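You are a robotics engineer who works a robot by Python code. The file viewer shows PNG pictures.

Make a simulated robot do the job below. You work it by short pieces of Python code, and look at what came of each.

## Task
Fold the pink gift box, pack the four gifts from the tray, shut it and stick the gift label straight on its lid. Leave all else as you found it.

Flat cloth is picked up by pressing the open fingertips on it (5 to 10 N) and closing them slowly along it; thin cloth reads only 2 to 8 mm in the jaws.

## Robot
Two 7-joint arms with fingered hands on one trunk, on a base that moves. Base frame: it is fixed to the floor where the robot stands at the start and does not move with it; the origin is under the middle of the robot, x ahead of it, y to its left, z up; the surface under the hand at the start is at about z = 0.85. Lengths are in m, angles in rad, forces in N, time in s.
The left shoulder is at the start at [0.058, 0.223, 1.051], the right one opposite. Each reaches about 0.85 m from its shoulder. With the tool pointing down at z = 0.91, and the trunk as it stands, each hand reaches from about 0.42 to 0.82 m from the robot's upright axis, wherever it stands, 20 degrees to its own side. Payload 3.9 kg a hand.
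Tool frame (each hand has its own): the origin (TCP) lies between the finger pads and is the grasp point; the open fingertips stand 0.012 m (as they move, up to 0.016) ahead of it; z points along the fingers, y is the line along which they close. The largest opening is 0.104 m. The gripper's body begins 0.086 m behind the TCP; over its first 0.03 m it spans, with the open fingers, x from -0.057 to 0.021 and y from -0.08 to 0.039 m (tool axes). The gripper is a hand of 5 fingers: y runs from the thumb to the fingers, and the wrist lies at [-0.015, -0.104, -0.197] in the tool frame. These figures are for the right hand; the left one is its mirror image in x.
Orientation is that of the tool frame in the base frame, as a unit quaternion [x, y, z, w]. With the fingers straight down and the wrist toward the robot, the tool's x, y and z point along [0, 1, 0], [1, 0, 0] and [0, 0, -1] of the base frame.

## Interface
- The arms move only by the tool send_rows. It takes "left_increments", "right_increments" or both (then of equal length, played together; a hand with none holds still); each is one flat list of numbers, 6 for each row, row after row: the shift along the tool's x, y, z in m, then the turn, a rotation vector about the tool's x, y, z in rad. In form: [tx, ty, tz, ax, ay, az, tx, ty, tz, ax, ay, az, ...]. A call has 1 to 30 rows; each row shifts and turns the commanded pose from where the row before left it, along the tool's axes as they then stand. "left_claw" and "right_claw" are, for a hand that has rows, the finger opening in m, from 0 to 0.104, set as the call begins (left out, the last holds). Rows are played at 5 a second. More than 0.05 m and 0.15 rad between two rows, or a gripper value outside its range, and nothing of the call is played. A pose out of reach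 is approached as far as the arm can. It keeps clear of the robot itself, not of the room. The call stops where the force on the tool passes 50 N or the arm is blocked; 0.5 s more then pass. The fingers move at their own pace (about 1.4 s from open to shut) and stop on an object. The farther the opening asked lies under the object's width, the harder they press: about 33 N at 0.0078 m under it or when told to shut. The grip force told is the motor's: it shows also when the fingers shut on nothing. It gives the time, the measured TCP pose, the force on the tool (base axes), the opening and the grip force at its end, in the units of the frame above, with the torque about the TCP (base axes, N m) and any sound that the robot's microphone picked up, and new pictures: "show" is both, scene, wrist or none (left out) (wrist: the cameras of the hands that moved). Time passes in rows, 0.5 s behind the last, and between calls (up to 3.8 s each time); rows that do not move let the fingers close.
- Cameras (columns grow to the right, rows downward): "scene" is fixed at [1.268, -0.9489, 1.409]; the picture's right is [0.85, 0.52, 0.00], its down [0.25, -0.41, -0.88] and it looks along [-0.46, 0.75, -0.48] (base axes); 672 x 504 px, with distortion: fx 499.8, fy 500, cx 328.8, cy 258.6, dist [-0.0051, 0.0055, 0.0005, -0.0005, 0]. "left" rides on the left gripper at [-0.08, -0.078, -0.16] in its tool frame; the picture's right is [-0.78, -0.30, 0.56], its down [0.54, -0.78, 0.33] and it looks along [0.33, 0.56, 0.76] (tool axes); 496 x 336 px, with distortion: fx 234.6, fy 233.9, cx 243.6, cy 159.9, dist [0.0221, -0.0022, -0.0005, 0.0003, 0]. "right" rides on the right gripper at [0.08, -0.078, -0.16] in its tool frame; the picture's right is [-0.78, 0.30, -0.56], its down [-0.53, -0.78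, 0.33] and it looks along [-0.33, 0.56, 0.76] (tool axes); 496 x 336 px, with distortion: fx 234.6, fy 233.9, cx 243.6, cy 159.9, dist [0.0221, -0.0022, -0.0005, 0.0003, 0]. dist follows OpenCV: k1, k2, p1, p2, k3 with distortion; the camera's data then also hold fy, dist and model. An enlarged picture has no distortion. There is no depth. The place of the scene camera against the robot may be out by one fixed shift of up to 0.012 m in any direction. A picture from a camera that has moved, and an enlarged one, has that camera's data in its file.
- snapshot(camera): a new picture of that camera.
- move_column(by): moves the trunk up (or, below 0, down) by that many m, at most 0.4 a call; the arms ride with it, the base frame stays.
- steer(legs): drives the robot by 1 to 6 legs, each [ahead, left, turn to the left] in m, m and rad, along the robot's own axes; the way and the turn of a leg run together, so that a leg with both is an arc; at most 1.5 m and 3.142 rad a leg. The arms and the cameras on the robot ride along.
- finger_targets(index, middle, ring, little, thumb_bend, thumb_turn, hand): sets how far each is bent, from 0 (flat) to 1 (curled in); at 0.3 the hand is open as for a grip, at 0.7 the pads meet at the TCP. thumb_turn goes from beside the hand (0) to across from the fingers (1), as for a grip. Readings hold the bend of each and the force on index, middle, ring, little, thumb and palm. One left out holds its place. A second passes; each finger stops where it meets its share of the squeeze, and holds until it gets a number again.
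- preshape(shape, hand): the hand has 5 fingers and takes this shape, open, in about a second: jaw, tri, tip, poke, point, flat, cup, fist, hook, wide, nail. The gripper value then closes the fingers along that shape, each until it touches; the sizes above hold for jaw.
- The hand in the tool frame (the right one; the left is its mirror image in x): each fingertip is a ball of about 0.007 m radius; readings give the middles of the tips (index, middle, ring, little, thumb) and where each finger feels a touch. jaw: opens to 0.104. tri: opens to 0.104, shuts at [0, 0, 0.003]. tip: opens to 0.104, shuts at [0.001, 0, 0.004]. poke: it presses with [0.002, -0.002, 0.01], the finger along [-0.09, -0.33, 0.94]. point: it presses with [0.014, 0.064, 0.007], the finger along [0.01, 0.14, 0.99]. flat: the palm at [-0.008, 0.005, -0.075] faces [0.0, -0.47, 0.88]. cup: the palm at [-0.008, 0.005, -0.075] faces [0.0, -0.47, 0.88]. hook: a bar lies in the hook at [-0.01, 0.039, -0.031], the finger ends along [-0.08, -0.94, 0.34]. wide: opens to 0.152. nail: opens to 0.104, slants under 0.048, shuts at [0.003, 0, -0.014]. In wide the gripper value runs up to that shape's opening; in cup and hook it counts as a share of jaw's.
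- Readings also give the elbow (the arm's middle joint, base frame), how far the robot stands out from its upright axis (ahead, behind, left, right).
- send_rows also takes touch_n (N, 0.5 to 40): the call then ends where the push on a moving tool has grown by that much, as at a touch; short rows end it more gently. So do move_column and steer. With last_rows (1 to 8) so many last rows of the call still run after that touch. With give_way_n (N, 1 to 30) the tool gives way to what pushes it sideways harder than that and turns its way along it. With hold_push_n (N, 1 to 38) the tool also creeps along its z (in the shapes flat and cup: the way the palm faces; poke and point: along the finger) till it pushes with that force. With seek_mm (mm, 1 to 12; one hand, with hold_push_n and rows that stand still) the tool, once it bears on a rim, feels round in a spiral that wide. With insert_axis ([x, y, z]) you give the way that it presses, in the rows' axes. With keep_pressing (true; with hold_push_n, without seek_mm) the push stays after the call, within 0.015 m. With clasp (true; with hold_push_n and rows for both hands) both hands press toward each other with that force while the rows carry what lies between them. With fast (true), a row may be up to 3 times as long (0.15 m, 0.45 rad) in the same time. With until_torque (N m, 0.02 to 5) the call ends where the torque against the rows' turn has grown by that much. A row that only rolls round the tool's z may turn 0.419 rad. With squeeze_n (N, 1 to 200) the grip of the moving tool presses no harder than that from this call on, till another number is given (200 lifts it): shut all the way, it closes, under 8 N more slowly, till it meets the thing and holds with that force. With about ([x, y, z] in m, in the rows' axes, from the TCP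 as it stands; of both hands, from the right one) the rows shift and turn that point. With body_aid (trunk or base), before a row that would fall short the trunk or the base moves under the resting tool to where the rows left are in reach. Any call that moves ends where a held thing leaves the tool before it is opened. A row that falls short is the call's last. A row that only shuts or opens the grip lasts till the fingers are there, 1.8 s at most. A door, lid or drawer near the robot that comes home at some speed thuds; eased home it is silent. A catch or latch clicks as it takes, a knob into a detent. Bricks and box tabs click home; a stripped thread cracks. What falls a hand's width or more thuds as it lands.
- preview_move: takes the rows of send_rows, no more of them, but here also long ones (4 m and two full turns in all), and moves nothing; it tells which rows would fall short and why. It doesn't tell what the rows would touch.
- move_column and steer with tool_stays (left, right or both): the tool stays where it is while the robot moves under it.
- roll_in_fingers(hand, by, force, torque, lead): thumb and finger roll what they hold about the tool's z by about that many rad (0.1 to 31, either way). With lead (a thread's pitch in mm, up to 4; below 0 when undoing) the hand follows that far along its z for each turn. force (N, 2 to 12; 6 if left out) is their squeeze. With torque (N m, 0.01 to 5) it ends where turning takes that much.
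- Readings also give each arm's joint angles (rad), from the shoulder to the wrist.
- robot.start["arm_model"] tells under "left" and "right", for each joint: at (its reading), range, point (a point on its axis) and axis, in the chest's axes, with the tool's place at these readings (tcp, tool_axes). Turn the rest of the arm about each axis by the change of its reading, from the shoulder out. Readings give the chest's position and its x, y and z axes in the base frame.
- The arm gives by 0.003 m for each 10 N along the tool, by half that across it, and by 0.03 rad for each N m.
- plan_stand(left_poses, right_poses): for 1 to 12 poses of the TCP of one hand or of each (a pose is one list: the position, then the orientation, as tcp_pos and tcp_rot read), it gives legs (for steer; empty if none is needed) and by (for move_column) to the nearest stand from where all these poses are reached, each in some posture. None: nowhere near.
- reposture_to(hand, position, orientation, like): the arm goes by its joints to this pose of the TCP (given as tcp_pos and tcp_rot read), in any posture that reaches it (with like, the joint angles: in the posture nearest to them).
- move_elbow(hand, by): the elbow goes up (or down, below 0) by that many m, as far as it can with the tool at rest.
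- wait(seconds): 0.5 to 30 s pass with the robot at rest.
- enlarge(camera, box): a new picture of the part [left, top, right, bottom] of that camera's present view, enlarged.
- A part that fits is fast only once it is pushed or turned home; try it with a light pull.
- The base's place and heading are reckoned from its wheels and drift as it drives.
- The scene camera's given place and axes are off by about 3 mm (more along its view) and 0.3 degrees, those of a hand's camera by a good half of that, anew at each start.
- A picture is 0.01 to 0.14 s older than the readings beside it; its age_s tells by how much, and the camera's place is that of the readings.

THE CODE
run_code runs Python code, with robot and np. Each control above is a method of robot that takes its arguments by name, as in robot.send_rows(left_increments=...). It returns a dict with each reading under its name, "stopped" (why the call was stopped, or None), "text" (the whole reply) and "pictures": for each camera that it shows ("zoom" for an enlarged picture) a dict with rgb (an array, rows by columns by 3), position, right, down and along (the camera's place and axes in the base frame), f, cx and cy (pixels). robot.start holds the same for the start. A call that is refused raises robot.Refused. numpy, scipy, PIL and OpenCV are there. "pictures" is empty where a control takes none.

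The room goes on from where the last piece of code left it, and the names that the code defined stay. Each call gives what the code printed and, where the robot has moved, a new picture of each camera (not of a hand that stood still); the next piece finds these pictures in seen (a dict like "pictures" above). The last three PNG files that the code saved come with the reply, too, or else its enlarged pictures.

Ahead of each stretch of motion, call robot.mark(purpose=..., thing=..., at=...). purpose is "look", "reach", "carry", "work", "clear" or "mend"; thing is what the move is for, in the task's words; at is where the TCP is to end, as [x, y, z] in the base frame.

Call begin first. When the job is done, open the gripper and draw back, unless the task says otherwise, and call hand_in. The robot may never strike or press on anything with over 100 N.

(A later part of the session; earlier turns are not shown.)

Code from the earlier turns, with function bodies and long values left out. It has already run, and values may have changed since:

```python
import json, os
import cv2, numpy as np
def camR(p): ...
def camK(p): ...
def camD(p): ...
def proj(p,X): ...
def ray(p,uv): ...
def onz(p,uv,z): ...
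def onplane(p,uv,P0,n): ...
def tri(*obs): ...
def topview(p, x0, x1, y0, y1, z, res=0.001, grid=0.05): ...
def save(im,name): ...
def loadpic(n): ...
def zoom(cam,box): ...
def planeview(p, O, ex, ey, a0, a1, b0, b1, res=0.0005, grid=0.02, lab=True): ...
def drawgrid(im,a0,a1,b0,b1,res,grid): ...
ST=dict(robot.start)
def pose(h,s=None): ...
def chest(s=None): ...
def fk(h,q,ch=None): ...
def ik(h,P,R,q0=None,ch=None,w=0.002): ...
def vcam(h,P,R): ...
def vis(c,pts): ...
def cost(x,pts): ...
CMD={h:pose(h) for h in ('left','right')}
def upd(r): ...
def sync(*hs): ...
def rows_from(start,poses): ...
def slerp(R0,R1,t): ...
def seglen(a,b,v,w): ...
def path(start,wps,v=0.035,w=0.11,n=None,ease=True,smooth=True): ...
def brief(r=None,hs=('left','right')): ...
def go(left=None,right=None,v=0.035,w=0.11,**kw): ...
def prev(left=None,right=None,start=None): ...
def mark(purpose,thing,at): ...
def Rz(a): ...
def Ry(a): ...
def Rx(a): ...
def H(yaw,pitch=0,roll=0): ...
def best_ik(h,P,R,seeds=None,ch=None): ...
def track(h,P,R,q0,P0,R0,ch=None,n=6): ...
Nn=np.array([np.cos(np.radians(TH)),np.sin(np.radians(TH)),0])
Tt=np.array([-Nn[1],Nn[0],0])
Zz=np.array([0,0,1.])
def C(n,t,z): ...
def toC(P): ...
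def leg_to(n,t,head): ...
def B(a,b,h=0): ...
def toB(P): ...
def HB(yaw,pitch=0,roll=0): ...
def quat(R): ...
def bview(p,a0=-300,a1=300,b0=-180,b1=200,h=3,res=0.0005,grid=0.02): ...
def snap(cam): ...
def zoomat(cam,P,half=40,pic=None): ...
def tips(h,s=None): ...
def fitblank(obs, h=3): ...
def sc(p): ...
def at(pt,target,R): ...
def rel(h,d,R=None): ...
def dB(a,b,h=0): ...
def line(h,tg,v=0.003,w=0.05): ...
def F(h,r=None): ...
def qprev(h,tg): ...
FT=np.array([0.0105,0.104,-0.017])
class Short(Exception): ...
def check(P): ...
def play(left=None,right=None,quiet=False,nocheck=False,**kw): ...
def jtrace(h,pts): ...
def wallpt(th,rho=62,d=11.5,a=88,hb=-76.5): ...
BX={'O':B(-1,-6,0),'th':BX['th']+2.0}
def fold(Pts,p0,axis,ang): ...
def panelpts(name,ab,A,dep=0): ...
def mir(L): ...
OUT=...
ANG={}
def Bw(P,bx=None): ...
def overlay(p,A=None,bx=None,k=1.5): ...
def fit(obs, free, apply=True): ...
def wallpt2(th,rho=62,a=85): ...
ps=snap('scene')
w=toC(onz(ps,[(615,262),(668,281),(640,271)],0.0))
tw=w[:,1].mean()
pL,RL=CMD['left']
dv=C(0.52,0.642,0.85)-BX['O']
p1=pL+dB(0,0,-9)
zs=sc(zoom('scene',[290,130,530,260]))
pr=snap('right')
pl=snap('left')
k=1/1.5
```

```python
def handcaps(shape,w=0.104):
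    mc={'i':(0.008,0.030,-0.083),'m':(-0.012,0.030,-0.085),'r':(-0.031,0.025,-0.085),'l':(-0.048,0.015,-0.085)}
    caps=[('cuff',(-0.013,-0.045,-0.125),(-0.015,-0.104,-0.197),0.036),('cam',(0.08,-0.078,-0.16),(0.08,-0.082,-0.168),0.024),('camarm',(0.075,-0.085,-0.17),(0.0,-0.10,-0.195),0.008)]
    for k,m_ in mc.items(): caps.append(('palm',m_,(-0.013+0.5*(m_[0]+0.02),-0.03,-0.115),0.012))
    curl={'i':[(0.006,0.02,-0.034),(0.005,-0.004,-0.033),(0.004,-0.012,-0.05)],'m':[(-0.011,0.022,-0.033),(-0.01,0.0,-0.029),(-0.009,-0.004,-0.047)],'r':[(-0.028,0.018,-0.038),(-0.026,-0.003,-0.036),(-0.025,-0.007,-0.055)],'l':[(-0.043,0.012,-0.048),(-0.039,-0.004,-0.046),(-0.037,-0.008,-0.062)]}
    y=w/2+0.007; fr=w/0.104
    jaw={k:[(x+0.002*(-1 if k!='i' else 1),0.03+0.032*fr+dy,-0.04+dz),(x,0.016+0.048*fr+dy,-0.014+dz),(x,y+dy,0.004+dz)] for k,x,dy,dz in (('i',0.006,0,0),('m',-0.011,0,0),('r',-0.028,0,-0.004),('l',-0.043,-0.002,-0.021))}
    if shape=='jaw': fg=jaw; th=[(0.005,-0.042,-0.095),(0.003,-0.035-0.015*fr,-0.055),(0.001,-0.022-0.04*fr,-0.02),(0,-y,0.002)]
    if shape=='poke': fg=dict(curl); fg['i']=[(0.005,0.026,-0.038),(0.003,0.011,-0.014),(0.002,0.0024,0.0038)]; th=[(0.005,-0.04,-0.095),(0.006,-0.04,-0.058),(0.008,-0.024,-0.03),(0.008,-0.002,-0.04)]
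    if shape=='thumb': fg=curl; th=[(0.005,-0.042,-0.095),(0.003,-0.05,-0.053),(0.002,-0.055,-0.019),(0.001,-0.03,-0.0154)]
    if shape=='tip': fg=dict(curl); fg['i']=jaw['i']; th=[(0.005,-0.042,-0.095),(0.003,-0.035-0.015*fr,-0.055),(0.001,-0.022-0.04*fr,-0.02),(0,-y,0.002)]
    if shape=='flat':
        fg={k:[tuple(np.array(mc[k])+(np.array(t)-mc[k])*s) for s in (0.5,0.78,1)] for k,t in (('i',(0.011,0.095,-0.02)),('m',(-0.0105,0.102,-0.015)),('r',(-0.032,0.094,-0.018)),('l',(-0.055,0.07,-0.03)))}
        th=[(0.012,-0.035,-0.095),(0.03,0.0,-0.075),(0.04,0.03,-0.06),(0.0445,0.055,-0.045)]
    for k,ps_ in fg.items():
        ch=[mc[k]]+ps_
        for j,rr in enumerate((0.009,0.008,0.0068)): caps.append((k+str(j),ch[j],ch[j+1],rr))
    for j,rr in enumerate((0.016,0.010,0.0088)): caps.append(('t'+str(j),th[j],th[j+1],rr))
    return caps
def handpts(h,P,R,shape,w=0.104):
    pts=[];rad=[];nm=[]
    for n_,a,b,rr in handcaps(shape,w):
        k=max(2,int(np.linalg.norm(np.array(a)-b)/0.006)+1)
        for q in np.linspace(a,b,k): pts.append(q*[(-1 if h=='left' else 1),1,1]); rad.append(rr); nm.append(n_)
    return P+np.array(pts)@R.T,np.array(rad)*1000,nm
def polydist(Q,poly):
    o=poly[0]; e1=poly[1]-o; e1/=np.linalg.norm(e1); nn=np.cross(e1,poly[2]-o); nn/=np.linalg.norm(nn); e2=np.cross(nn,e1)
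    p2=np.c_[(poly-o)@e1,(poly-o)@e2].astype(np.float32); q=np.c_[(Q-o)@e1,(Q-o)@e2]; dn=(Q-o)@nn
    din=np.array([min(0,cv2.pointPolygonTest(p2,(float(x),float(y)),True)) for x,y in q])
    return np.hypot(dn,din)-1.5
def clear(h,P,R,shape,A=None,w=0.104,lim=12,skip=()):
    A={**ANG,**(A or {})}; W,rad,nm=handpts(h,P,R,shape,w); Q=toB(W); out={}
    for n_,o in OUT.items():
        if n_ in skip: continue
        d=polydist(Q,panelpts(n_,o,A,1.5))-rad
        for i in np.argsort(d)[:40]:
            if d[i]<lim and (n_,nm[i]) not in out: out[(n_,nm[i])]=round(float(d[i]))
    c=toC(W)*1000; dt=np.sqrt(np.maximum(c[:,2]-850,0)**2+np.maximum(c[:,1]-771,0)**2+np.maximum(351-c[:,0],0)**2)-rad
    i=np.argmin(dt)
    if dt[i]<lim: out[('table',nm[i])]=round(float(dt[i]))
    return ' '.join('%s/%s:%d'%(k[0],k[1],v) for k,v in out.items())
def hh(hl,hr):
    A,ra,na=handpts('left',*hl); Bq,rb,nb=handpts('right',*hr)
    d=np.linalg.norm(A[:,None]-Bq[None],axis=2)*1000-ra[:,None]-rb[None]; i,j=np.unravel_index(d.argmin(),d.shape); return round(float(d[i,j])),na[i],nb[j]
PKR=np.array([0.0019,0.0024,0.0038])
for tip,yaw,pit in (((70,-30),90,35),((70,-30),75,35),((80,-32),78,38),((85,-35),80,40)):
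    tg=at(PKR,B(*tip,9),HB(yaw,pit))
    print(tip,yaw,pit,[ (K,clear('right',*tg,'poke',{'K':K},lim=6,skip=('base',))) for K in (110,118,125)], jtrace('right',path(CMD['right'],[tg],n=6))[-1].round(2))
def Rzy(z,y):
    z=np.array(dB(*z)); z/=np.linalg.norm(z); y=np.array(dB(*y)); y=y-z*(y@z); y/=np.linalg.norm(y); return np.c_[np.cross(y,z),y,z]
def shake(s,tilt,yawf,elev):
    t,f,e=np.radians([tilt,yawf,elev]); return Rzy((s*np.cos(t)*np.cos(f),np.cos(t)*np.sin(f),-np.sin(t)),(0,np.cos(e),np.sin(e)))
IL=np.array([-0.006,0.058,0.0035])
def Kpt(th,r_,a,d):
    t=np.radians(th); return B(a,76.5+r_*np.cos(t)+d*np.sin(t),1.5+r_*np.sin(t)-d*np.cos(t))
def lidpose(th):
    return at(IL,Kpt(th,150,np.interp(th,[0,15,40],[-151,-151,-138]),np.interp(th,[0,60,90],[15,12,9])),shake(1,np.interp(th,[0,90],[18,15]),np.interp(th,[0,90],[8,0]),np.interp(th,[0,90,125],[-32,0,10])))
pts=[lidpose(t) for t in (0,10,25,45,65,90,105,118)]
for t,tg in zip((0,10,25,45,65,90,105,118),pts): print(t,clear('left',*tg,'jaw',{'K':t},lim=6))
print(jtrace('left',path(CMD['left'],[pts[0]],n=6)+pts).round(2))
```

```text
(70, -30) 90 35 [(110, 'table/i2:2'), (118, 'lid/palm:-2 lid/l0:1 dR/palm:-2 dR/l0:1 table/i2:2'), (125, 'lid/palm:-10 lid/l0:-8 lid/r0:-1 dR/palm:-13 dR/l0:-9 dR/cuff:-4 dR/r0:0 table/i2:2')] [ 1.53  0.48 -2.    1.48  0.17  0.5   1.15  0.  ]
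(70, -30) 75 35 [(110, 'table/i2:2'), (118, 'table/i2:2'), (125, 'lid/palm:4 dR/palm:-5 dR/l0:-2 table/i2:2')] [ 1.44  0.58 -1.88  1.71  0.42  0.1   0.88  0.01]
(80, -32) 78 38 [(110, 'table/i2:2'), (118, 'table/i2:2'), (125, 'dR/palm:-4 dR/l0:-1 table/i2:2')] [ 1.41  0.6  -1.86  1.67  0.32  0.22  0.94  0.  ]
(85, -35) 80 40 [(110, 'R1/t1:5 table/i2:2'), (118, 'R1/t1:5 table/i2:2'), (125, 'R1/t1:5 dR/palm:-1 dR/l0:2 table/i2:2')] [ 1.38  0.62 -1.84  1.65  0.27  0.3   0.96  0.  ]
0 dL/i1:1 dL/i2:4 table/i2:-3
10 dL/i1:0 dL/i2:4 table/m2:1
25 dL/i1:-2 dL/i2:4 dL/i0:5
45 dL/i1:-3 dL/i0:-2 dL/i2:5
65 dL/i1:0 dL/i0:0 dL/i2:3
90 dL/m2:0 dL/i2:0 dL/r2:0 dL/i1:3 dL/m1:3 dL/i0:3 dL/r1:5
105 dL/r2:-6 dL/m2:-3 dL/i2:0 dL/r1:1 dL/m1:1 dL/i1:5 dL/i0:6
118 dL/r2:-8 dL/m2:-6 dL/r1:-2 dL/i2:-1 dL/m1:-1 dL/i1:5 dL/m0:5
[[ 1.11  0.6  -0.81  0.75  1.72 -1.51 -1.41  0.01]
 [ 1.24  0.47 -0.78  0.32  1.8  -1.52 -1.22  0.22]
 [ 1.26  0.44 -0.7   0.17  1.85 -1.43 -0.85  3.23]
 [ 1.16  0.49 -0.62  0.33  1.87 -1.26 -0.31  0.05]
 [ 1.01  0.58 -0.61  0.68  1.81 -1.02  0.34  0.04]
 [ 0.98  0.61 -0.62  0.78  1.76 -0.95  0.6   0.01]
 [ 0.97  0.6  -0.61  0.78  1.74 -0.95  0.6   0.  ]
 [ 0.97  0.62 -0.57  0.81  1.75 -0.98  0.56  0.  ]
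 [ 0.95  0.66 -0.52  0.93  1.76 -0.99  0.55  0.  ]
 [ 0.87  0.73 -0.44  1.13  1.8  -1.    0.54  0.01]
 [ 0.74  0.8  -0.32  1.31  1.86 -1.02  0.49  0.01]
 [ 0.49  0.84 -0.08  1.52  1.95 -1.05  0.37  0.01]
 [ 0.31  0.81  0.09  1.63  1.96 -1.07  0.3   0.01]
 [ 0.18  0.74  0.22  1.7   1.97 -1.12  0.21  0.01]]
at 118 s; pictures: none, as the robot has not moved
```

```python
def lidpose(th,a0=-152):
    return at(IL,Kpt(th,150,np.interp(th,[0,15,40],[a0,a0,-138]),np.interp(th,[0,60,90],[15,12,9])),shake(1,np.interp(th,[0,90],[18,15]),np.interp(th,[0,40,90],[28,22,3]),np.interp(th,[0,73,125],[-30,-28,18])))
mark('reach','pink gift box floor (hold down)',B(70,-30,9))
r=upd(robot.preshape(shape='poke',hand='right')); sync('right')
pL,RL=CMD['left']; d10=Tt*0.011
BX['O']=BX['O']+Tt*0.010
print(jtrace('left',path(CMD['left'],[lidpose(0)],n=6)+[lidpose(t) for t in (10,25,45,65,90,118)])[5:].round(2))
for t in (0,10,25,45,65,90,118): print(t,clear('left',*lidpose(t),'jaw',{'K':t},lim=5))
Rh=HB(72,33)
wr=[at(PKR,B(95,-60,115),HB(50,20)),at(PKR,B(75,-32,50),HB(68,30)),at(PKR,B(72,-28,16),Rh)]
pr_=path(CMD['right'],wr,n=13)
hovL=(B(-175,110,75),slerp(RL,lidpose(0)[1],0.45))
pl_=[(pL+d10*0.5,RL),(pL+d10,RL),(pL+d10+Zz*0.012,RL),(pL+d10+Zz*0.028,RL)]; pl_+=path(pl_[-1],[(pL+d10*2+Zz*0.06,RL),hovL],n=9)
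for i in range(0,13,2): print(i,clear('right',*pr_[i],'poke',lim=8),'|',clear('left',*pl_[i],'flat',lim=8) if i>3 else '',hh((*pl_[i],'flat'),(*pr_[i],'poke')))
print(check({'left':pl_,'right':pr_}))
```

```text
[[ 0.75  0.68 -0.59  1.2   1.26 -0.59  1.26  0.02]
 [ 0.78  0.7  -0.58  1.23  1.29 -0.64  1.25  0.  ]
 [ 0.81  0.75 -0.56  1.32  1.31 -0.71  1.29  0.  ]
 [ 0.81  0.83 -0.53  1.45  1.39 -0.8   1.31  0.  ]
 [ 0.78  0.92 -0.44  1.53  1.58 -0.93  1.18  0.  ]
 [ 0.5   0.93 -0.12  1.61  1.84 -1.01  0.71  0.01]
 [ 0.15  0.69  0.28  1.7   1.96 -1.12  0.13  0.01]]
0 eKL/palm:4 dL/i1:0 dL/i2:4
10 dL/i1:-1 dL/i2:3
25 dL/i1:-5 dL/i2:2 dL/i0:4
45 dL/i1:-8 dL/i0:-3 dL/m1:-1 dL/i2:2 dL/m0:2
65 dL/i1:-5 dL/m1:-4 dL/i0:-3 dL/r2:0 dL/r1:0 dL/m0:1 dL/m2:2 dL/i2:3 dL/l2:4
90 dL/r2:-7 dL/m2:-3 dL/m1:-3 dL/r1:-2 dL/i2:0 dL/i1:1 dL/i0:2 dL/m0:3
118 dL/r2:-7 dL/m2:-5 dL/r1:-1 dL/i2:-1 dL/m1:0 dL/i1:4
0  |  (275, 'i2', 'i2')
2  |  (249, 'i2', 'i2')
4  |  (214, 'i2', 'i2')
6  |  (206, 't2', 'i0')
8  |  (213, 't2', 'i0')
10  |  (245, 't2', 'm0')
12 base/i2:6 |  (276, 't2', 'm0')
None
at 119 s; pictures: scene, right, left
```

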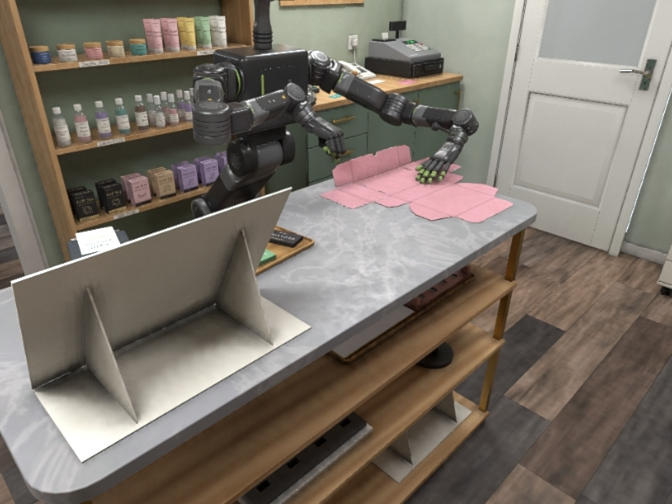

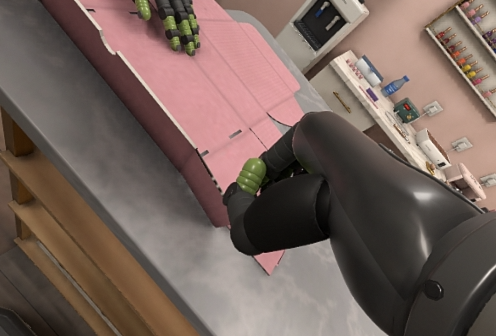

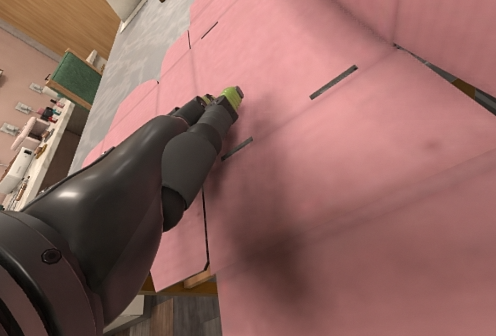

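```python
print(ST['right_fingertips'],ST['right_bend'],F('left'))
r=play(left=pl_,right=pr_)
print(r['right_fingertips'],toB(tips('right')))
r=upd(robot.preshape(shape='jaw',hand='left')); sync()
zs=sc(zoom('scene',[290,130,530,260])); save(overlay(zs),'c.png'); pr=snap('right'); pl=snap('left'); save(overlay(pl,k=2),'b.png'); save(overlay(pr,k=2),'a.png')
```

```text
[[0.0019, 0.0044, 0.0037], [-0.0089, -0.0034, -0.0452], [-0.0255, -0.0071, -0.0485], [-0.0388, -0.0089, -0.0565], [0.0105, 0.0003, -0.0381]] [0.7, 0.92, 0.91, 0.92, 1.0, 0.94] [ 6.6 -0.2 21.4]
Traceback (most recent call last):
  File "code70", line 3, in <module>
    r=play(left=pl_,right=pr_)
  File "code46", line 22, in play
    r=upd(robot.send_rows(**a,**kw))
          ~~~~~~~~~~~~~~~^^^^^^^^^^
Refused: row 7 steps farther than a row can; nothing moved
at 119 s; pictures: scene
```

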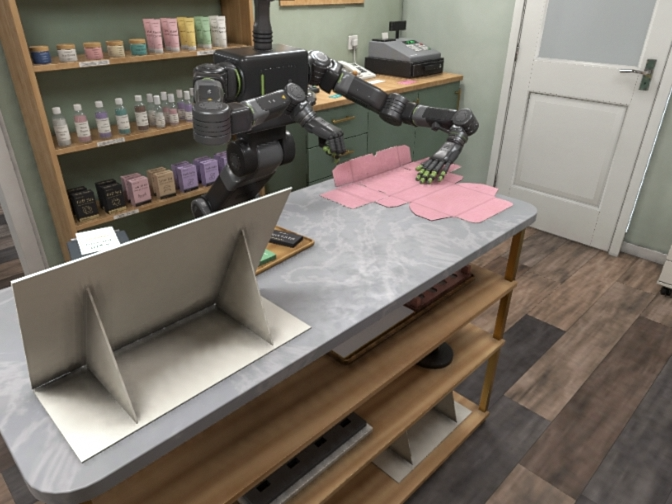

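```python
pl_=pl_[:4]; pl_+=path(pl_[-1],[(pL+d10*2+Zz*0.06,RL),hovL],v=0.035,w=0.125)
pr_=path(CMD['right'],wr,n=len(pl_)); print(len(pl_))
r=play(left=pl_,right=pr_)
print(r['right_fingertips'],toB(tips('right')))
r=upd(robot.preshape(shape='jaw',hand='left')); sync()
zs=sc(zoom('scene',[290,130,530,260])); save(overlay(zs),'c.png'); pr=snap('right'); pl=snap('left'); save(overlay(pl,k=2),'b.png'); save(overlay(pr,k=2),'a.png')
```

```text
16
t 123.6 stopped: None
  left [0.8106 0.629  0.9265] err [ 0.1 -0.   1.5] rot 0.005 F [0.3, -0.7, -0.3] T [0.01, 0.0, 0.0] w 0.0959 ff [0.1, 0.0, 0.0, 0.1, 0.0, 0.1] q [1.115, 0.682, -0.517, 0.735, 1.831, -1.41, -0.59]
  right [0.6136 0.4237 0.8663] err [ 1.5  1.5 -1.6] rot 0.012 F [-0.7, -0.3, -0.9] T [-0.02, 0.04, 0.01] w 0.0002 ff [0.0, 0.1, 0.1, 0.1, 0.0, 0.0] q [1.436, 0.569, -1.827, 1.766, 0.831, -0.044, 0.496]
  text: ["left joints allow a turn about the tool's z of: [0.175, -2.269]", "right joints allow a turn about the tool's z of: [2.269, -3.316]"]
[[0.0019, 0.0008, 0.0029], [-0.0085, -0.0033, -0.0473], [-0.0254, -0.0063, -0.0553], [-0.0368, -0.0092, -0.0623], [0.0058, -0.0033, -0.0413]] [[ 71.9421 -27.5019  14.2743]
 [103.9803 -26.9127  54.5013]
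 [115.6053 -12.8954  59.6957]
 [124.9696  -3.9278  64.0846]
 [ 96.5792 -39.5482  49.3963]]
at 125 s; pictures: scene, right, left, c.png, b.png, a.png
```

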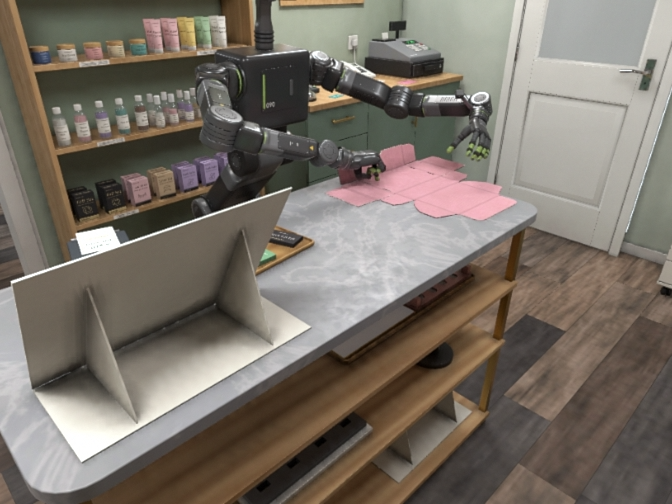

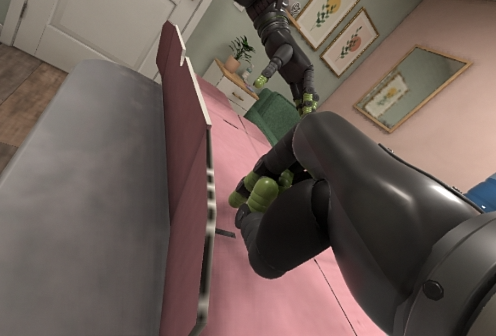

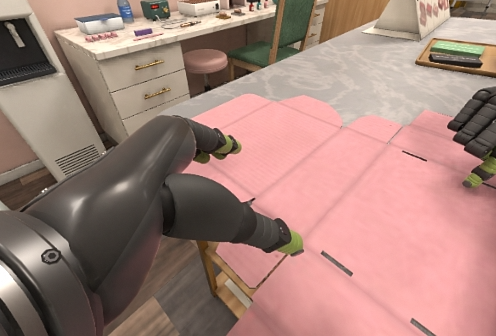

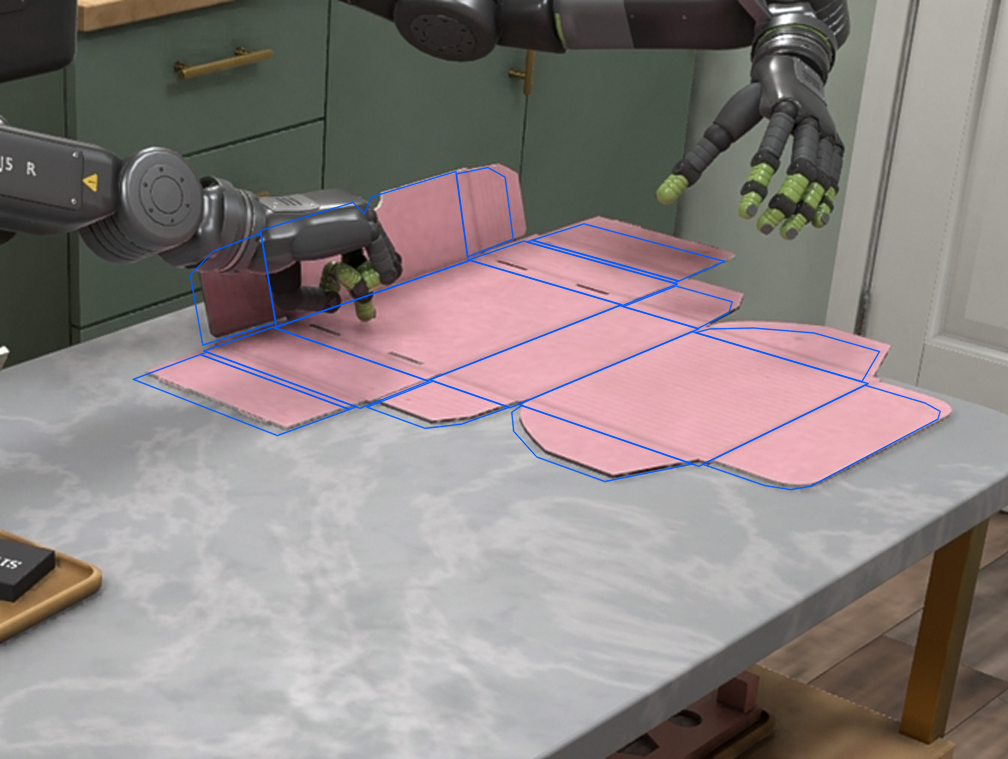

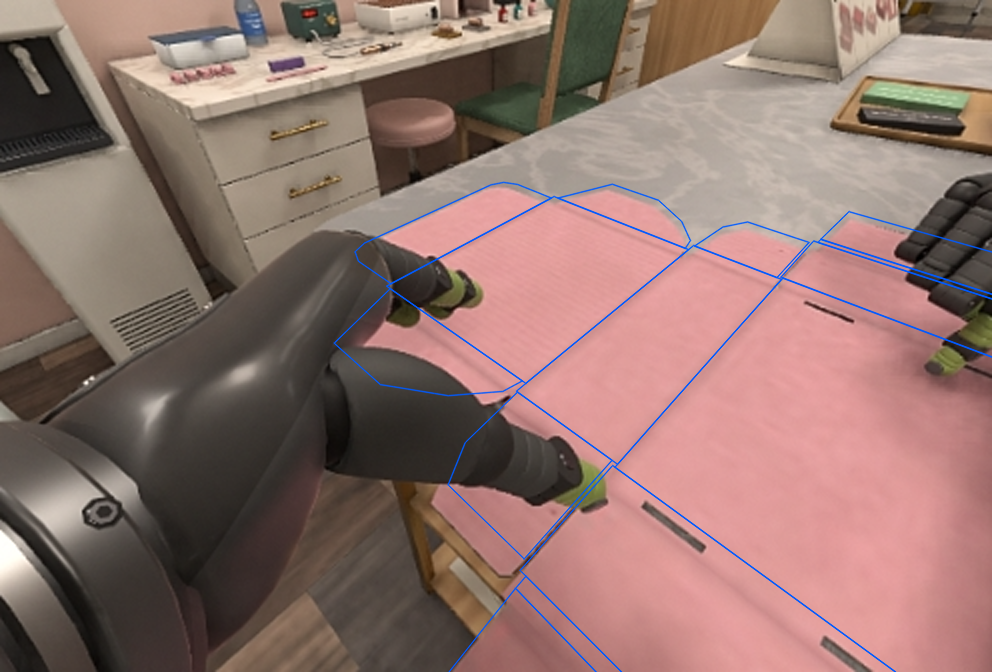

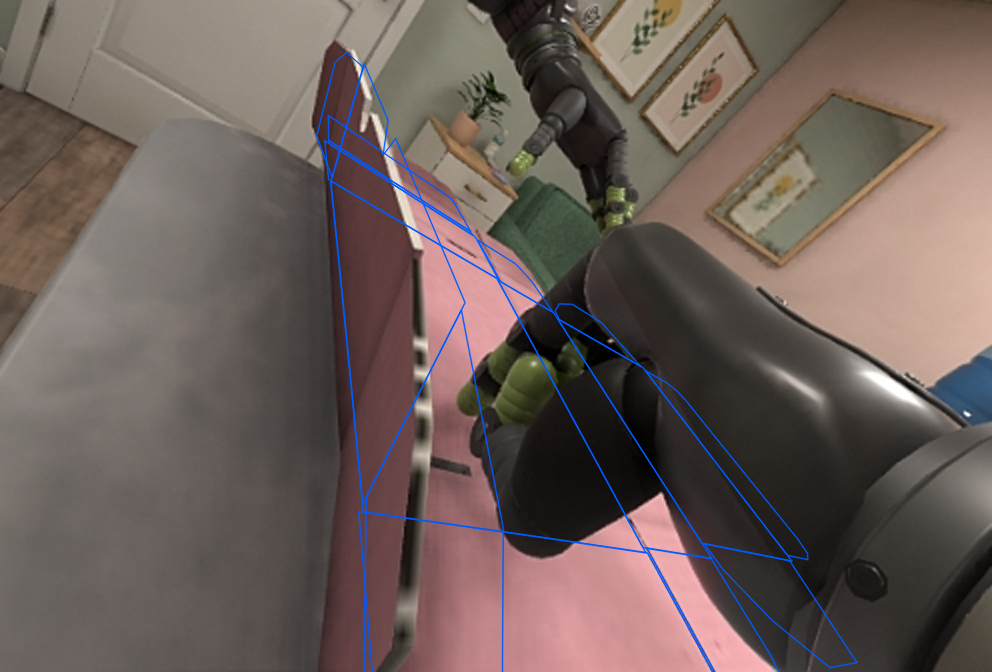

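```python
k=1/1.5
fit([(zs,(407*k,358*k),'base',(112.7,40.7)),(zs,(592*k,289*k),'base',(-112.7,40.7)),(zs,(512*k,265*k),'base',(-112.7,-40.7)),(zs,(467*k,169*k),'F',(-116,-151)),(zs,(287*k,428*k),'R3',(270.5,72)),(zs,(148*k,373*k),'R3',(270.5,-72)),(zs,(613*k,475*k),'dR',(172,271)),(zs,(890*k,345*k),'dL',(-172,271)),(pl,(337,263),'base',(-112.7,40.7)),(pl,(414.5,156),'base',(112.7,40.7)),(pr,(209,127),'F',(116,-151))],['F','pose'])
print(toC(BX['O']),BX['th'],toC(B(-172,216)),toB(tips('right')[0]))
a0=-143
pre=lidpose(0,a0); 
wl=[(pre[0]+dB(-62,-15,45),slerp(CMD['left'][1],pre[1],0.7)),(pre[0]+dB(-52,-5,-6),pre[1]),(pre[0]+dB(0,0,-5),pre[1])]
pl_=path(CMD['left'],wl,v=0.025)
for i in range(len(pl_)): print(i,clear('left',*pl_[i],'jaw',lim=9))
print(check({'left':pl_}), jtrace('left',pl_)[:,3].round(2))
```

```text
fit {'F': 72.2} [-16.7  -1.5  -0.6] res [0.9 1.1 1.3 2.3 1.1 2.1 1.2 1.3 3.5 1.6 1.5]
[0.515 0.654 0.85 ] -15.724427063448367 [0.7349 0.8209 0.85  ] [ 89.0413 -24.9374  14.2743]
0 
1 
2 
3 
4 
5 
6 
7 
8 
9 
10 
11 
12 
13 L3/cuff:6
14 L3/cuff:6
15 eKL/palm:6 L1/cuff:8 L2/cuff:7 L3/cuff:7 dL/i1:6
16 eKL/palm:-4 eKL/cuff:7 L1/cuff:7 L2/cuff:7 L3/cuff:8 dL/i1:1 dL/i0:2 dL/i2:9
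None [0.71 0.7  0.7  0.71 0.73 0.77 0.81 0.85 0.9  0.95 1.   1.02 1.05 1.1  1.13 1.18 1.2 ]
at 125 s; pictures: scene
```

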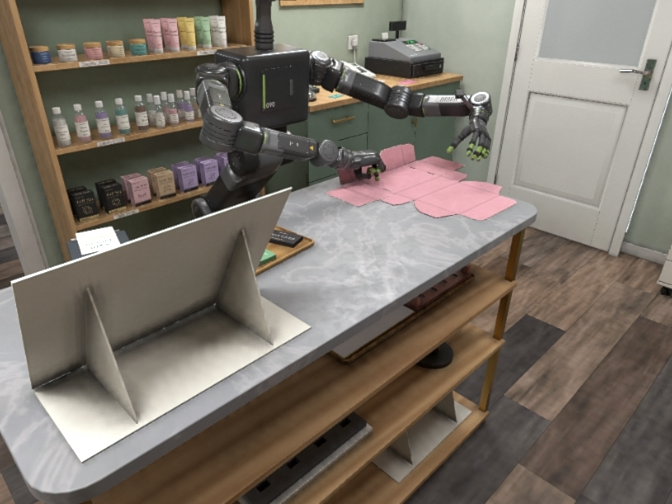

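```python
def lidpose(th):
    return at(IL,Kpt(th,np.interp(th,[0,50],[168,152]),np.interp(th,[0,15,50],[-151,-151,-140]),np.interp(th,[0,30,60,90],[21,20,17,14])),shake(1,np.interp(th,[0,90],[24,15]),np.interp(th,[0,40,90],[24,18,3]),np.interp(th,[0,60,125],[-36,-32,22])))
for t in (0,10,25,45,65,90,105,118): print(t,clear('left',*lidpose(t),'jaw',{'K':t},lim=7))
pre=lidpose(0)
wl=[(pre[0]+dB(-58,-15,45),slerp(CMD['left'][1],pre[1],0.7)),(pre[0]+dB(-48,-5,-5),pre[1]),(pre[0]+dB(0,0,-4),pre[1])]
pl_=path(CMD['left'],wl,v=0.025)
for i in range(len(pl_)): print(i,clear('left',*pl_[i],'jaw',lim=9),end='; ')
print(check({'left':pl_}), jtrace('left',pl_)[:,3].round(2))
Rh=HB(72,33)
pr_=path(CMD['right'],[at(PKR,B(74,-26,15),Rh),at(PKR,B(72,-26,8),Rh),at(PKR,B(72,-26,-9),Rh)],v=0.005)
print(len(pl_),len(pr_))
```

```text
0 dL/i1:3
10 dL/i1:2
25 dL/i1:1 dL/i0:5
45 dL/i1:-2 dL/i0:0 dL/m1:3 dL/m0:5
65 dL/i1:1 dL/i0:1 dL/m1:1 dL/m0:4 dL/r2:6 dL/r1:6
90 dL/r2:1 dL/m2:3 dL/m1:4 dL/i2:5 dL/r1:6 dL/i1:6 dL/i0:7
105 dL/r2:-1 dL/m2:2 dL/i2:5 dL/r1:5 dL/m1:5
118 dL/r2:-2 dL/m2:1 dL/i2:4 dL/r1:5 dL/m1:6
0 ; 1 ; 2 ; 3 ; 4 ; 5 ; 6 ; 7 ; 8 ; 9 ; 10 ; 11 ; 12 ; 13 ; 14 ; 15 ; 16 eKL/palm:8 dL/i1:6 dL/i0:8; None [0.7  0.66 0.62 0.6  0.6  0.61 0.63 0.67 0.71 0.76 0.81 0.84 0.86 0.91 0.95 1.01 1.03]
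17 10
at 125 s; pictures: scene
```

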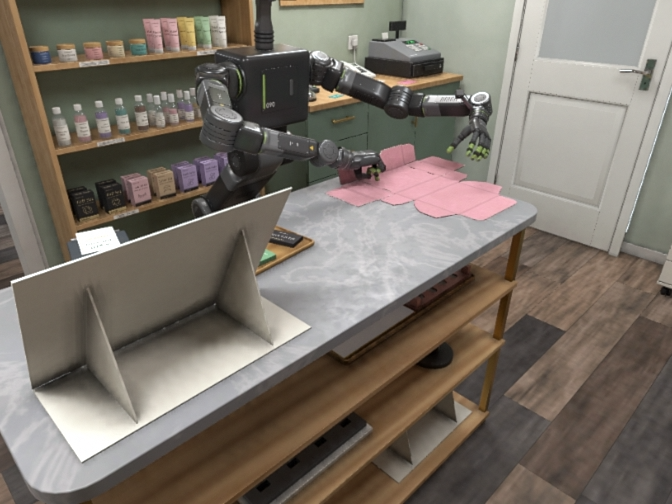

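```python
mark('reach','pink gift box back wall and lid',pl_[-1][0])
r=play(left=pl_,right=pr_)
print(F('right'),F('left'),toB(tips('right')[0]),r.get('right_touch'),toB(tips('left')))
zs=sc(zoom('scene',[380,140,540,240])); save(overlay(zs),'c.png')
```

```text
t 129.3 stopped: None
  left [0.8858 0.5704 0.8483] err [ 0.4 -0.4 -0.2] rot 0.009 F [1.2, 0.1, 0.3] T [0.01, 0.02, -0.01] w 0.0968 ff [0.6, 0.0, 0.1, 0.0, 0.0, 0.0] q [0.951, 0.698, -0.808, 1.038, 1.422, -0.653, 1.166]
  right [0.6159 0.4396 0.8595] err [-0.3  1.  16.6] rot 0.032 F [-0.9, -1.7, 21.5] T [0.1, -0.02, 0.04] w 0.0002 ff [21.5, 0.1, 0.0, 0.0, 0.0, 0.0] q [1.323, 0.541, -1.726, 1.733, 0.778, -0.063, 0.473]
  text: ["left joints allow a turn about the tool's z of: [1.047, -0.873]", "right joints allow a turn about the tool's z of: [1.92, -3.142]"]
[ 1.9 -0.4 21.5] [-0.4  1.1  0.3] [ 71.7484 -26.1296   7.9052] [[0.0024, 0.0023, 0.0089], None, None, None, None] [[-152.8715  246.4932  -22.9929]
 [-153.1995  236.7036  -38.2568]
 [-159.4862  226.6884  -49.9231]
 [-172.6275  206.3771  -51.4903]
 [ -88.83    156.6786   23.3983]]
at 130 s; pictures: scene, right, left, c.png
```

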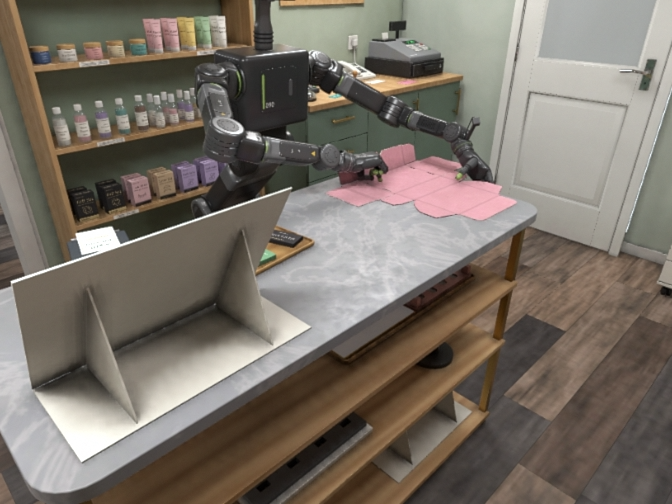

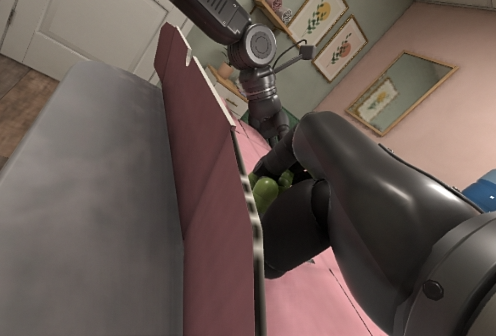

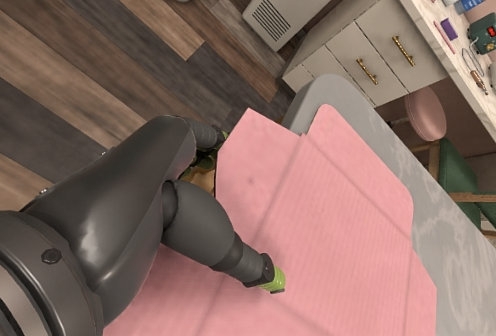

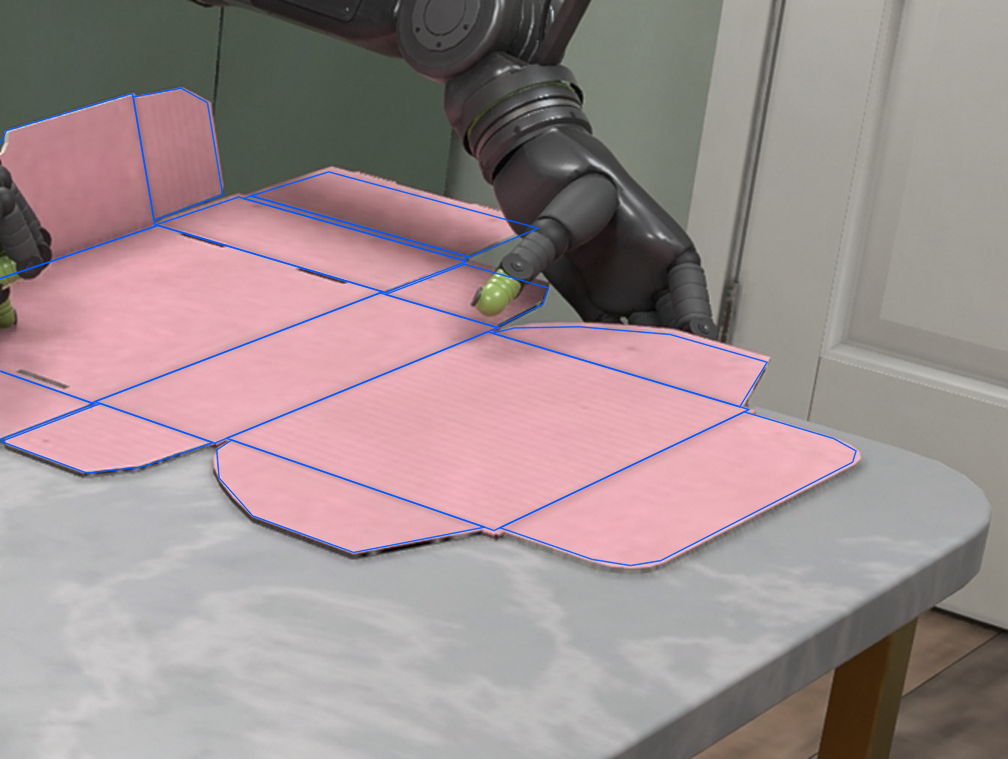

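```python
pts=[lidpose(t) for t in (1,4,9,15,22,29,36,43,48,50)]
mark('work','pink gift box back wall',lidpose(118)[0])
r=play(left=pts+[pts[-1]]); print(F('left'),F('right'),r.get('left_touch'))
ANG['K']=50
zs=sc(zoom('scene',[320,80,540,240])); save(overlay(zs),'c.png')
```

```text
t 132.5 stopped: None
  left [0.8255 0.5849 0.9785] err [-0.9 -1.  -0.1] rot 0.004 F [-0.5, 0.7, 0.2] T [0.0, 0.01, 0.01] w 0.0968 ff [0.0, 0.1, 0.0, 0.1, 0.1, 0.0] q [0.988, 0.923, -0.716, 1.368, 1.609, -0.871, 1.201]
  text: ["left joints allow a turn about the tool's z of: [1.745, -1.396]"]
[-0.5 -0.7  0.2] [-1.1  2.1 21.1] None
at 133 s; pictures: scene, left, c.png
```

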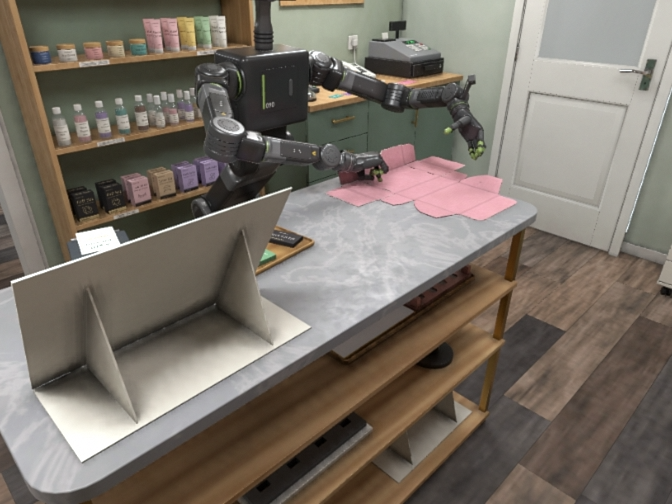

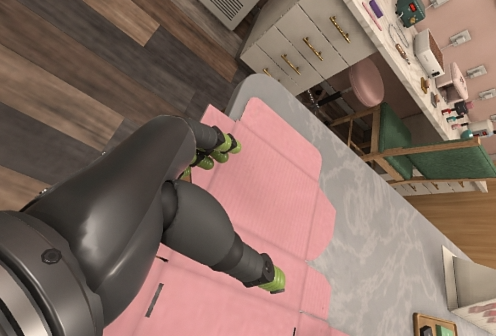

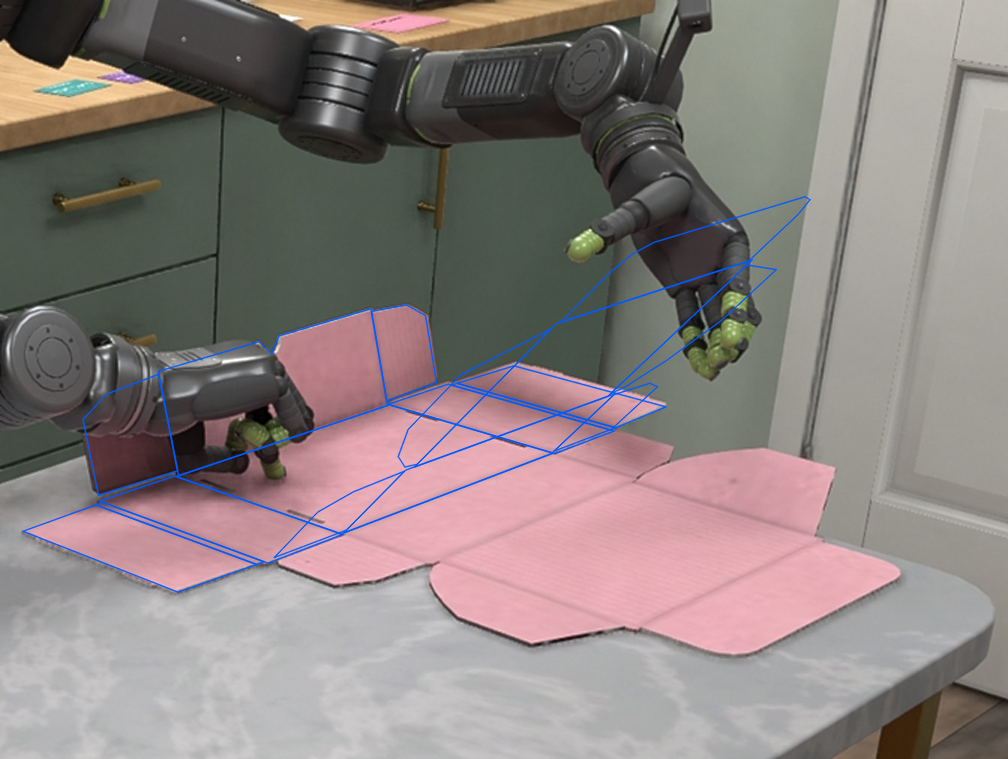

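```python
ANG['K']=0; k=1/1.5; pl=snap('left')
fit([(zs,(835*k,468*k),'dL',(-172,271)),(zs,(768*k,448*k),'dL',(-172,216)),(pl,(208.5,104),'dL',(-172,271))],['dL'])
fit([(zs,(306*k,516*k),'base',(112.7,40.7)),(zs,(536*k,643*k),'dR',(172,271)),(zs,(178*k,591*k),'R3',(270.5,72)),(pl,(154,301),'base',(-112.7,40.7))],['pose'],apply=False)
BXs=dict(BX); BX={'O':BXs['O']+Tt*0.042,'th':BXs['th']}
def lp(r_,tilt,yawf,elev,a=-93,d=13,th=0): return at(IL,Kpt(th,r_,a,d),shake(1,tilt,yawf,elev))
q0=np.array(ST['left_joint angles'])
for r_ in (170,188):
  for tilt,yawf,elev in ((24,24,-36),(15,10,-40),(15,0,-40),(20,5,-50),(10,10,-55),(20,15,-55),(30,10,-45)):
    tg=lp(r_,tilt,yawf,elev); q,ep,er_,_=track('left',*tg,q0,*pose('left'))
    print(r_,tilt,yawf,elev,q.round(2),round(ep*1000),clear('left',*tg,'jaw',{'dL':45},lim=8))
BX=BXs
print(ST['right_fingertips'][0],ST['right_touch'])
```

```text
fit {'dL': 23.7} [] res [1.  3.7 5.4]
fit {} [ 1.2 -1.4  0.8] res [1.  1.3 1.3 0.5]
170 24 24 -36 [ 0.97  0.69 -0.82  1.07  1.37 -0.67  1.24] 0 lid/i1:0 lid/i2:1 eKL/palm:-9 eKL/l0:-6 dL/palm:-8 dL/i0:-5 dL/i1:0 dL/i2:1 dL/m0:8 table/i2:6
170 15 10 -40 [ 1.11  0.53 -0.64  0.56  1.72 -1.04  0.7 ] 0 lid/i1:3 lid/i2:4 eKL/palm:4 dL/i1:3 dL/i2:5 dL/palm:8 table/i2:5
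170 15 0 -40 [ 1.3   0.42 -0.63  0.15  1.73 -1.21  0.39] 9 lid/i1:3 lid/i2:4 dL/i1:3 dL/i2:5 table/i2:5
170 20 5 -50 [ 1.34  0.41 -0.75  0.2   1.64 -1.19  0.67] 1 lid/i1:2 lid/i2:4 dL/palm:-1 dL/i1:3 dL/i0:4 dL/i2:4 table/i2:5
170 10 10 -55 [ 1.32  0.41 -0.69  0.17  1.7  -1.21  0.81] 4 lid/i2:6 lid/i1:6 eKL/palm:6 dL/i1:6 dL/i2:7 table/m2:5
170 20 15 -55 [ 1.21  0.54 -0.82  0.63  1.56 -1.07  1.18] 0 lid/i1:3 lid/i2:4 dL/palm:-5 dL/i0:-1 dL/i1:3 dL/i2:4 table/i2:5
170 30 10 -45 [ 1.16  0.59 -0.84  0.77  1.5  -0.99  0.96] 0 lid/i1:-1 lid/i2:0 dL/palm:-13 dL/i0:-10 dL/i1:-1 dL/i2:0 dL/m0:4 table/i2:5
188 24 24 -36 [ 1.02  0.63 -0.82  0.95  1.4  -0.68  1.16] 0 lid/i1:0 lid/i2:1 eKL/palm:5 dL/palm:-12 dL/i0:-6 dL/i1:0 dL/i2:1 dL/m0:8 table/i2:5
188 15 10 -40 [ 1.25  0.41 -0.62  0.23  1.72 -1.07  0.52] 1 lid/i1:3 lid/i2:4 dL/i1:3 dL/i2:5 dL/palm:5 table/i2:5
188 15 0 -40 [ 1.31  0.4  -0.64  0.14  1.72 -1.16  0.4 ] 17 lid/i1:3 lid/i2:4 dL/i1:3 dL/i2:5 table/i2:5
188 20 5 -50 [ 1.36  0.37 -0.75  0.15  1.63 -1.14  0.66] 9 lid/i1:2 lid/i2:4 dL/palm:-1 dL/i1:3 dL/i0:4 dL/i2:4 table/i2:5
188 10 10 -55 [ 1.34  0.39 -0.69  0.14  1.69 -1.16  0.81] 12 lid/i2:6 lid/i1:6 dL/i1:6 dL/i2:7 table/m2:4
188 20 15 -55 [ 1.31  0.42 -0.8   0.34  1.57 -1.08  1.02] 0 lid/i1:3 lid/i2:4 dL/palm:-7 dL/i0:-1 dL/i1:3 dL/i2:4 dL/m0:8 table/i2:5
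188 30 10 -45 [ 1.23  0.5  -0.83  0.57  1.52 -1.    0.85] 0 lid/i1:-1 lid/i2:0 dL/palm:-13 dL/i0:-10 dL/i1:-1 dL/i2:0 dL/m0:3 table/i2:5
[0.0024, -0.0004, 0.0027] [[0.0027, -0.0027, 0.0064], None, None, None, None]
at 135 s; pictures: none, as the robot has not moved
```

```python
dv=Tt*0.044-Nn*0.016
BX={'O':BXs['O']+dv,'th':BXs['th']}
def lidpose(th):
    return at(IL,Kpt(th,np.interp(th,[0,50],[178,160]),np.interp(th,[0,12,35],[-93,-93,-85]),np.interp(th,[0,30,60,90],[13,13,13,13])),shake(1,np.interp(th,[0,90],[15,10]),np.interp(th,[0,40,90],[14,8,-3]),np.interp(th,[0,50,125],[-42,-30,28])))
for t in (0,10,25,45,65,90,105,118): print(t,clear('left',*lidpose(t),'jaw',{'K':t,'dL':42},lim=7))
pre=lidpose(0)
wl=[(pre[0]+dB(-95,-20,75),slerp(CMD['left'][1],pre[1],0.6)),(pre[0]+dB(-92,-10,15),pre[1]),(pre[0]+dB(-80,-5,-3),pre[1])]
pl_=path(CMD['left'],wl,v=0.025)
for i in range(len(pl_)): print(i,clear('left',*pl_[i],'jaw',lim=9),end='; ')
print(jtrace('left',pl_+[lidpose(t) for t in (0,10,25,45,65,90,118)])[:,3].round(2))
pR,RR=CMD['right']
pr_=[(pR+dB(0,0,-2),RR)]; pr_+=path(pr_[0],[(pr_[0][0]+dv*1.1,RR)],n=8)
mark('mend','pink gift box',pr_[-1][0])
r=play(left=pl_,right=pr_); print(F('right'),toB(tips('right')[0]))
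zs=sc(zoom('scene',[320,100,560,250])); save(overlay(zs),'c.png'); pl=snap('left'); save(overlay(pl,k=2),'b.png')
```

```text
0 lid/i1:3 lid/i2:4 eKL/palm:5 dL/palm:1 dL/i1:4 dL/i2:5 dL/i0:7
10 lid/i1:4 lid/i2:5 dL/palm:-1 dL/i1:4 dL/i0:4 dL/i2:5
25 lid/i1:2 lid/i2:5 dL/palm:-5 dL/i0:0 dL/i1:2 dL/i2:5
45 lid/i1:3 lid/i2:5 dL/palm:-5 dL/i0:1 dL/i1:3 dL/m0:7 dL/i2:7
65 lid/i2:5 lid/i1:5 lid/m2:7 dL/palm:3 dL/i1:5
90 lid/i2:4 lid/m2:4 lid/r2:5 lid/l2:6 dL/l2:6
105 lid/r2:3 lid/m2:3 lid/l2:3 lid/i2:4 dL/l2:3
118 lid/r2:1 lid/l2:1 lid/m2:2 lid/i2:3 dL/l2:1 dL/r2:6
0 ; 1 ; 2 ; 3 ; 4 ; 5 ; 6 ; 7 ; 8 ; [1.3  1.15 0.99 0.84 0.73 0.61 0.46 0.34 0.32 0.78 0.85 1.   1.19 1.34 1.44 1.52]
t 137.8 stopped: None
  left [0.894  0.6474 0.8664] err [-1.4  0.1 -1.4] rot 0.006 F [0.4, -0.9, 0.5] T [-0.01, -0.06, 0.02] w 0.0968 ff [0.1, 0.0, 0.0, 0.0, 0.0, 0.0] q [1.168, 0.585, -0.62, 0.379, 1.759, -1.105, 0.595]
  right [0.6114 0.4894 0.8595] err [ 0.2 -0.5 18.6] rot 0.03 F [-0.1, -6.7, 26.8] T [0.05, 0.06, 0.05] w 0.0002 ff [26.8, 0.0, 0.0, 0.1, 0.0, 0.0] q [1.197, 0.435, -1.58, 1.728, 0.691, -0.216, 0.469]
  text: ["left joints allow a turn about the tool's z of: [0.524, -0.175]", "right joints allow a turn about the tool's z of: [1.571, -2.618]"]
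[ 6.5  1.7 26.8] [ 72.2499 -29.8938   6.5928]
at 139 s; pictures: scene, right, left, c.png, b.png
```

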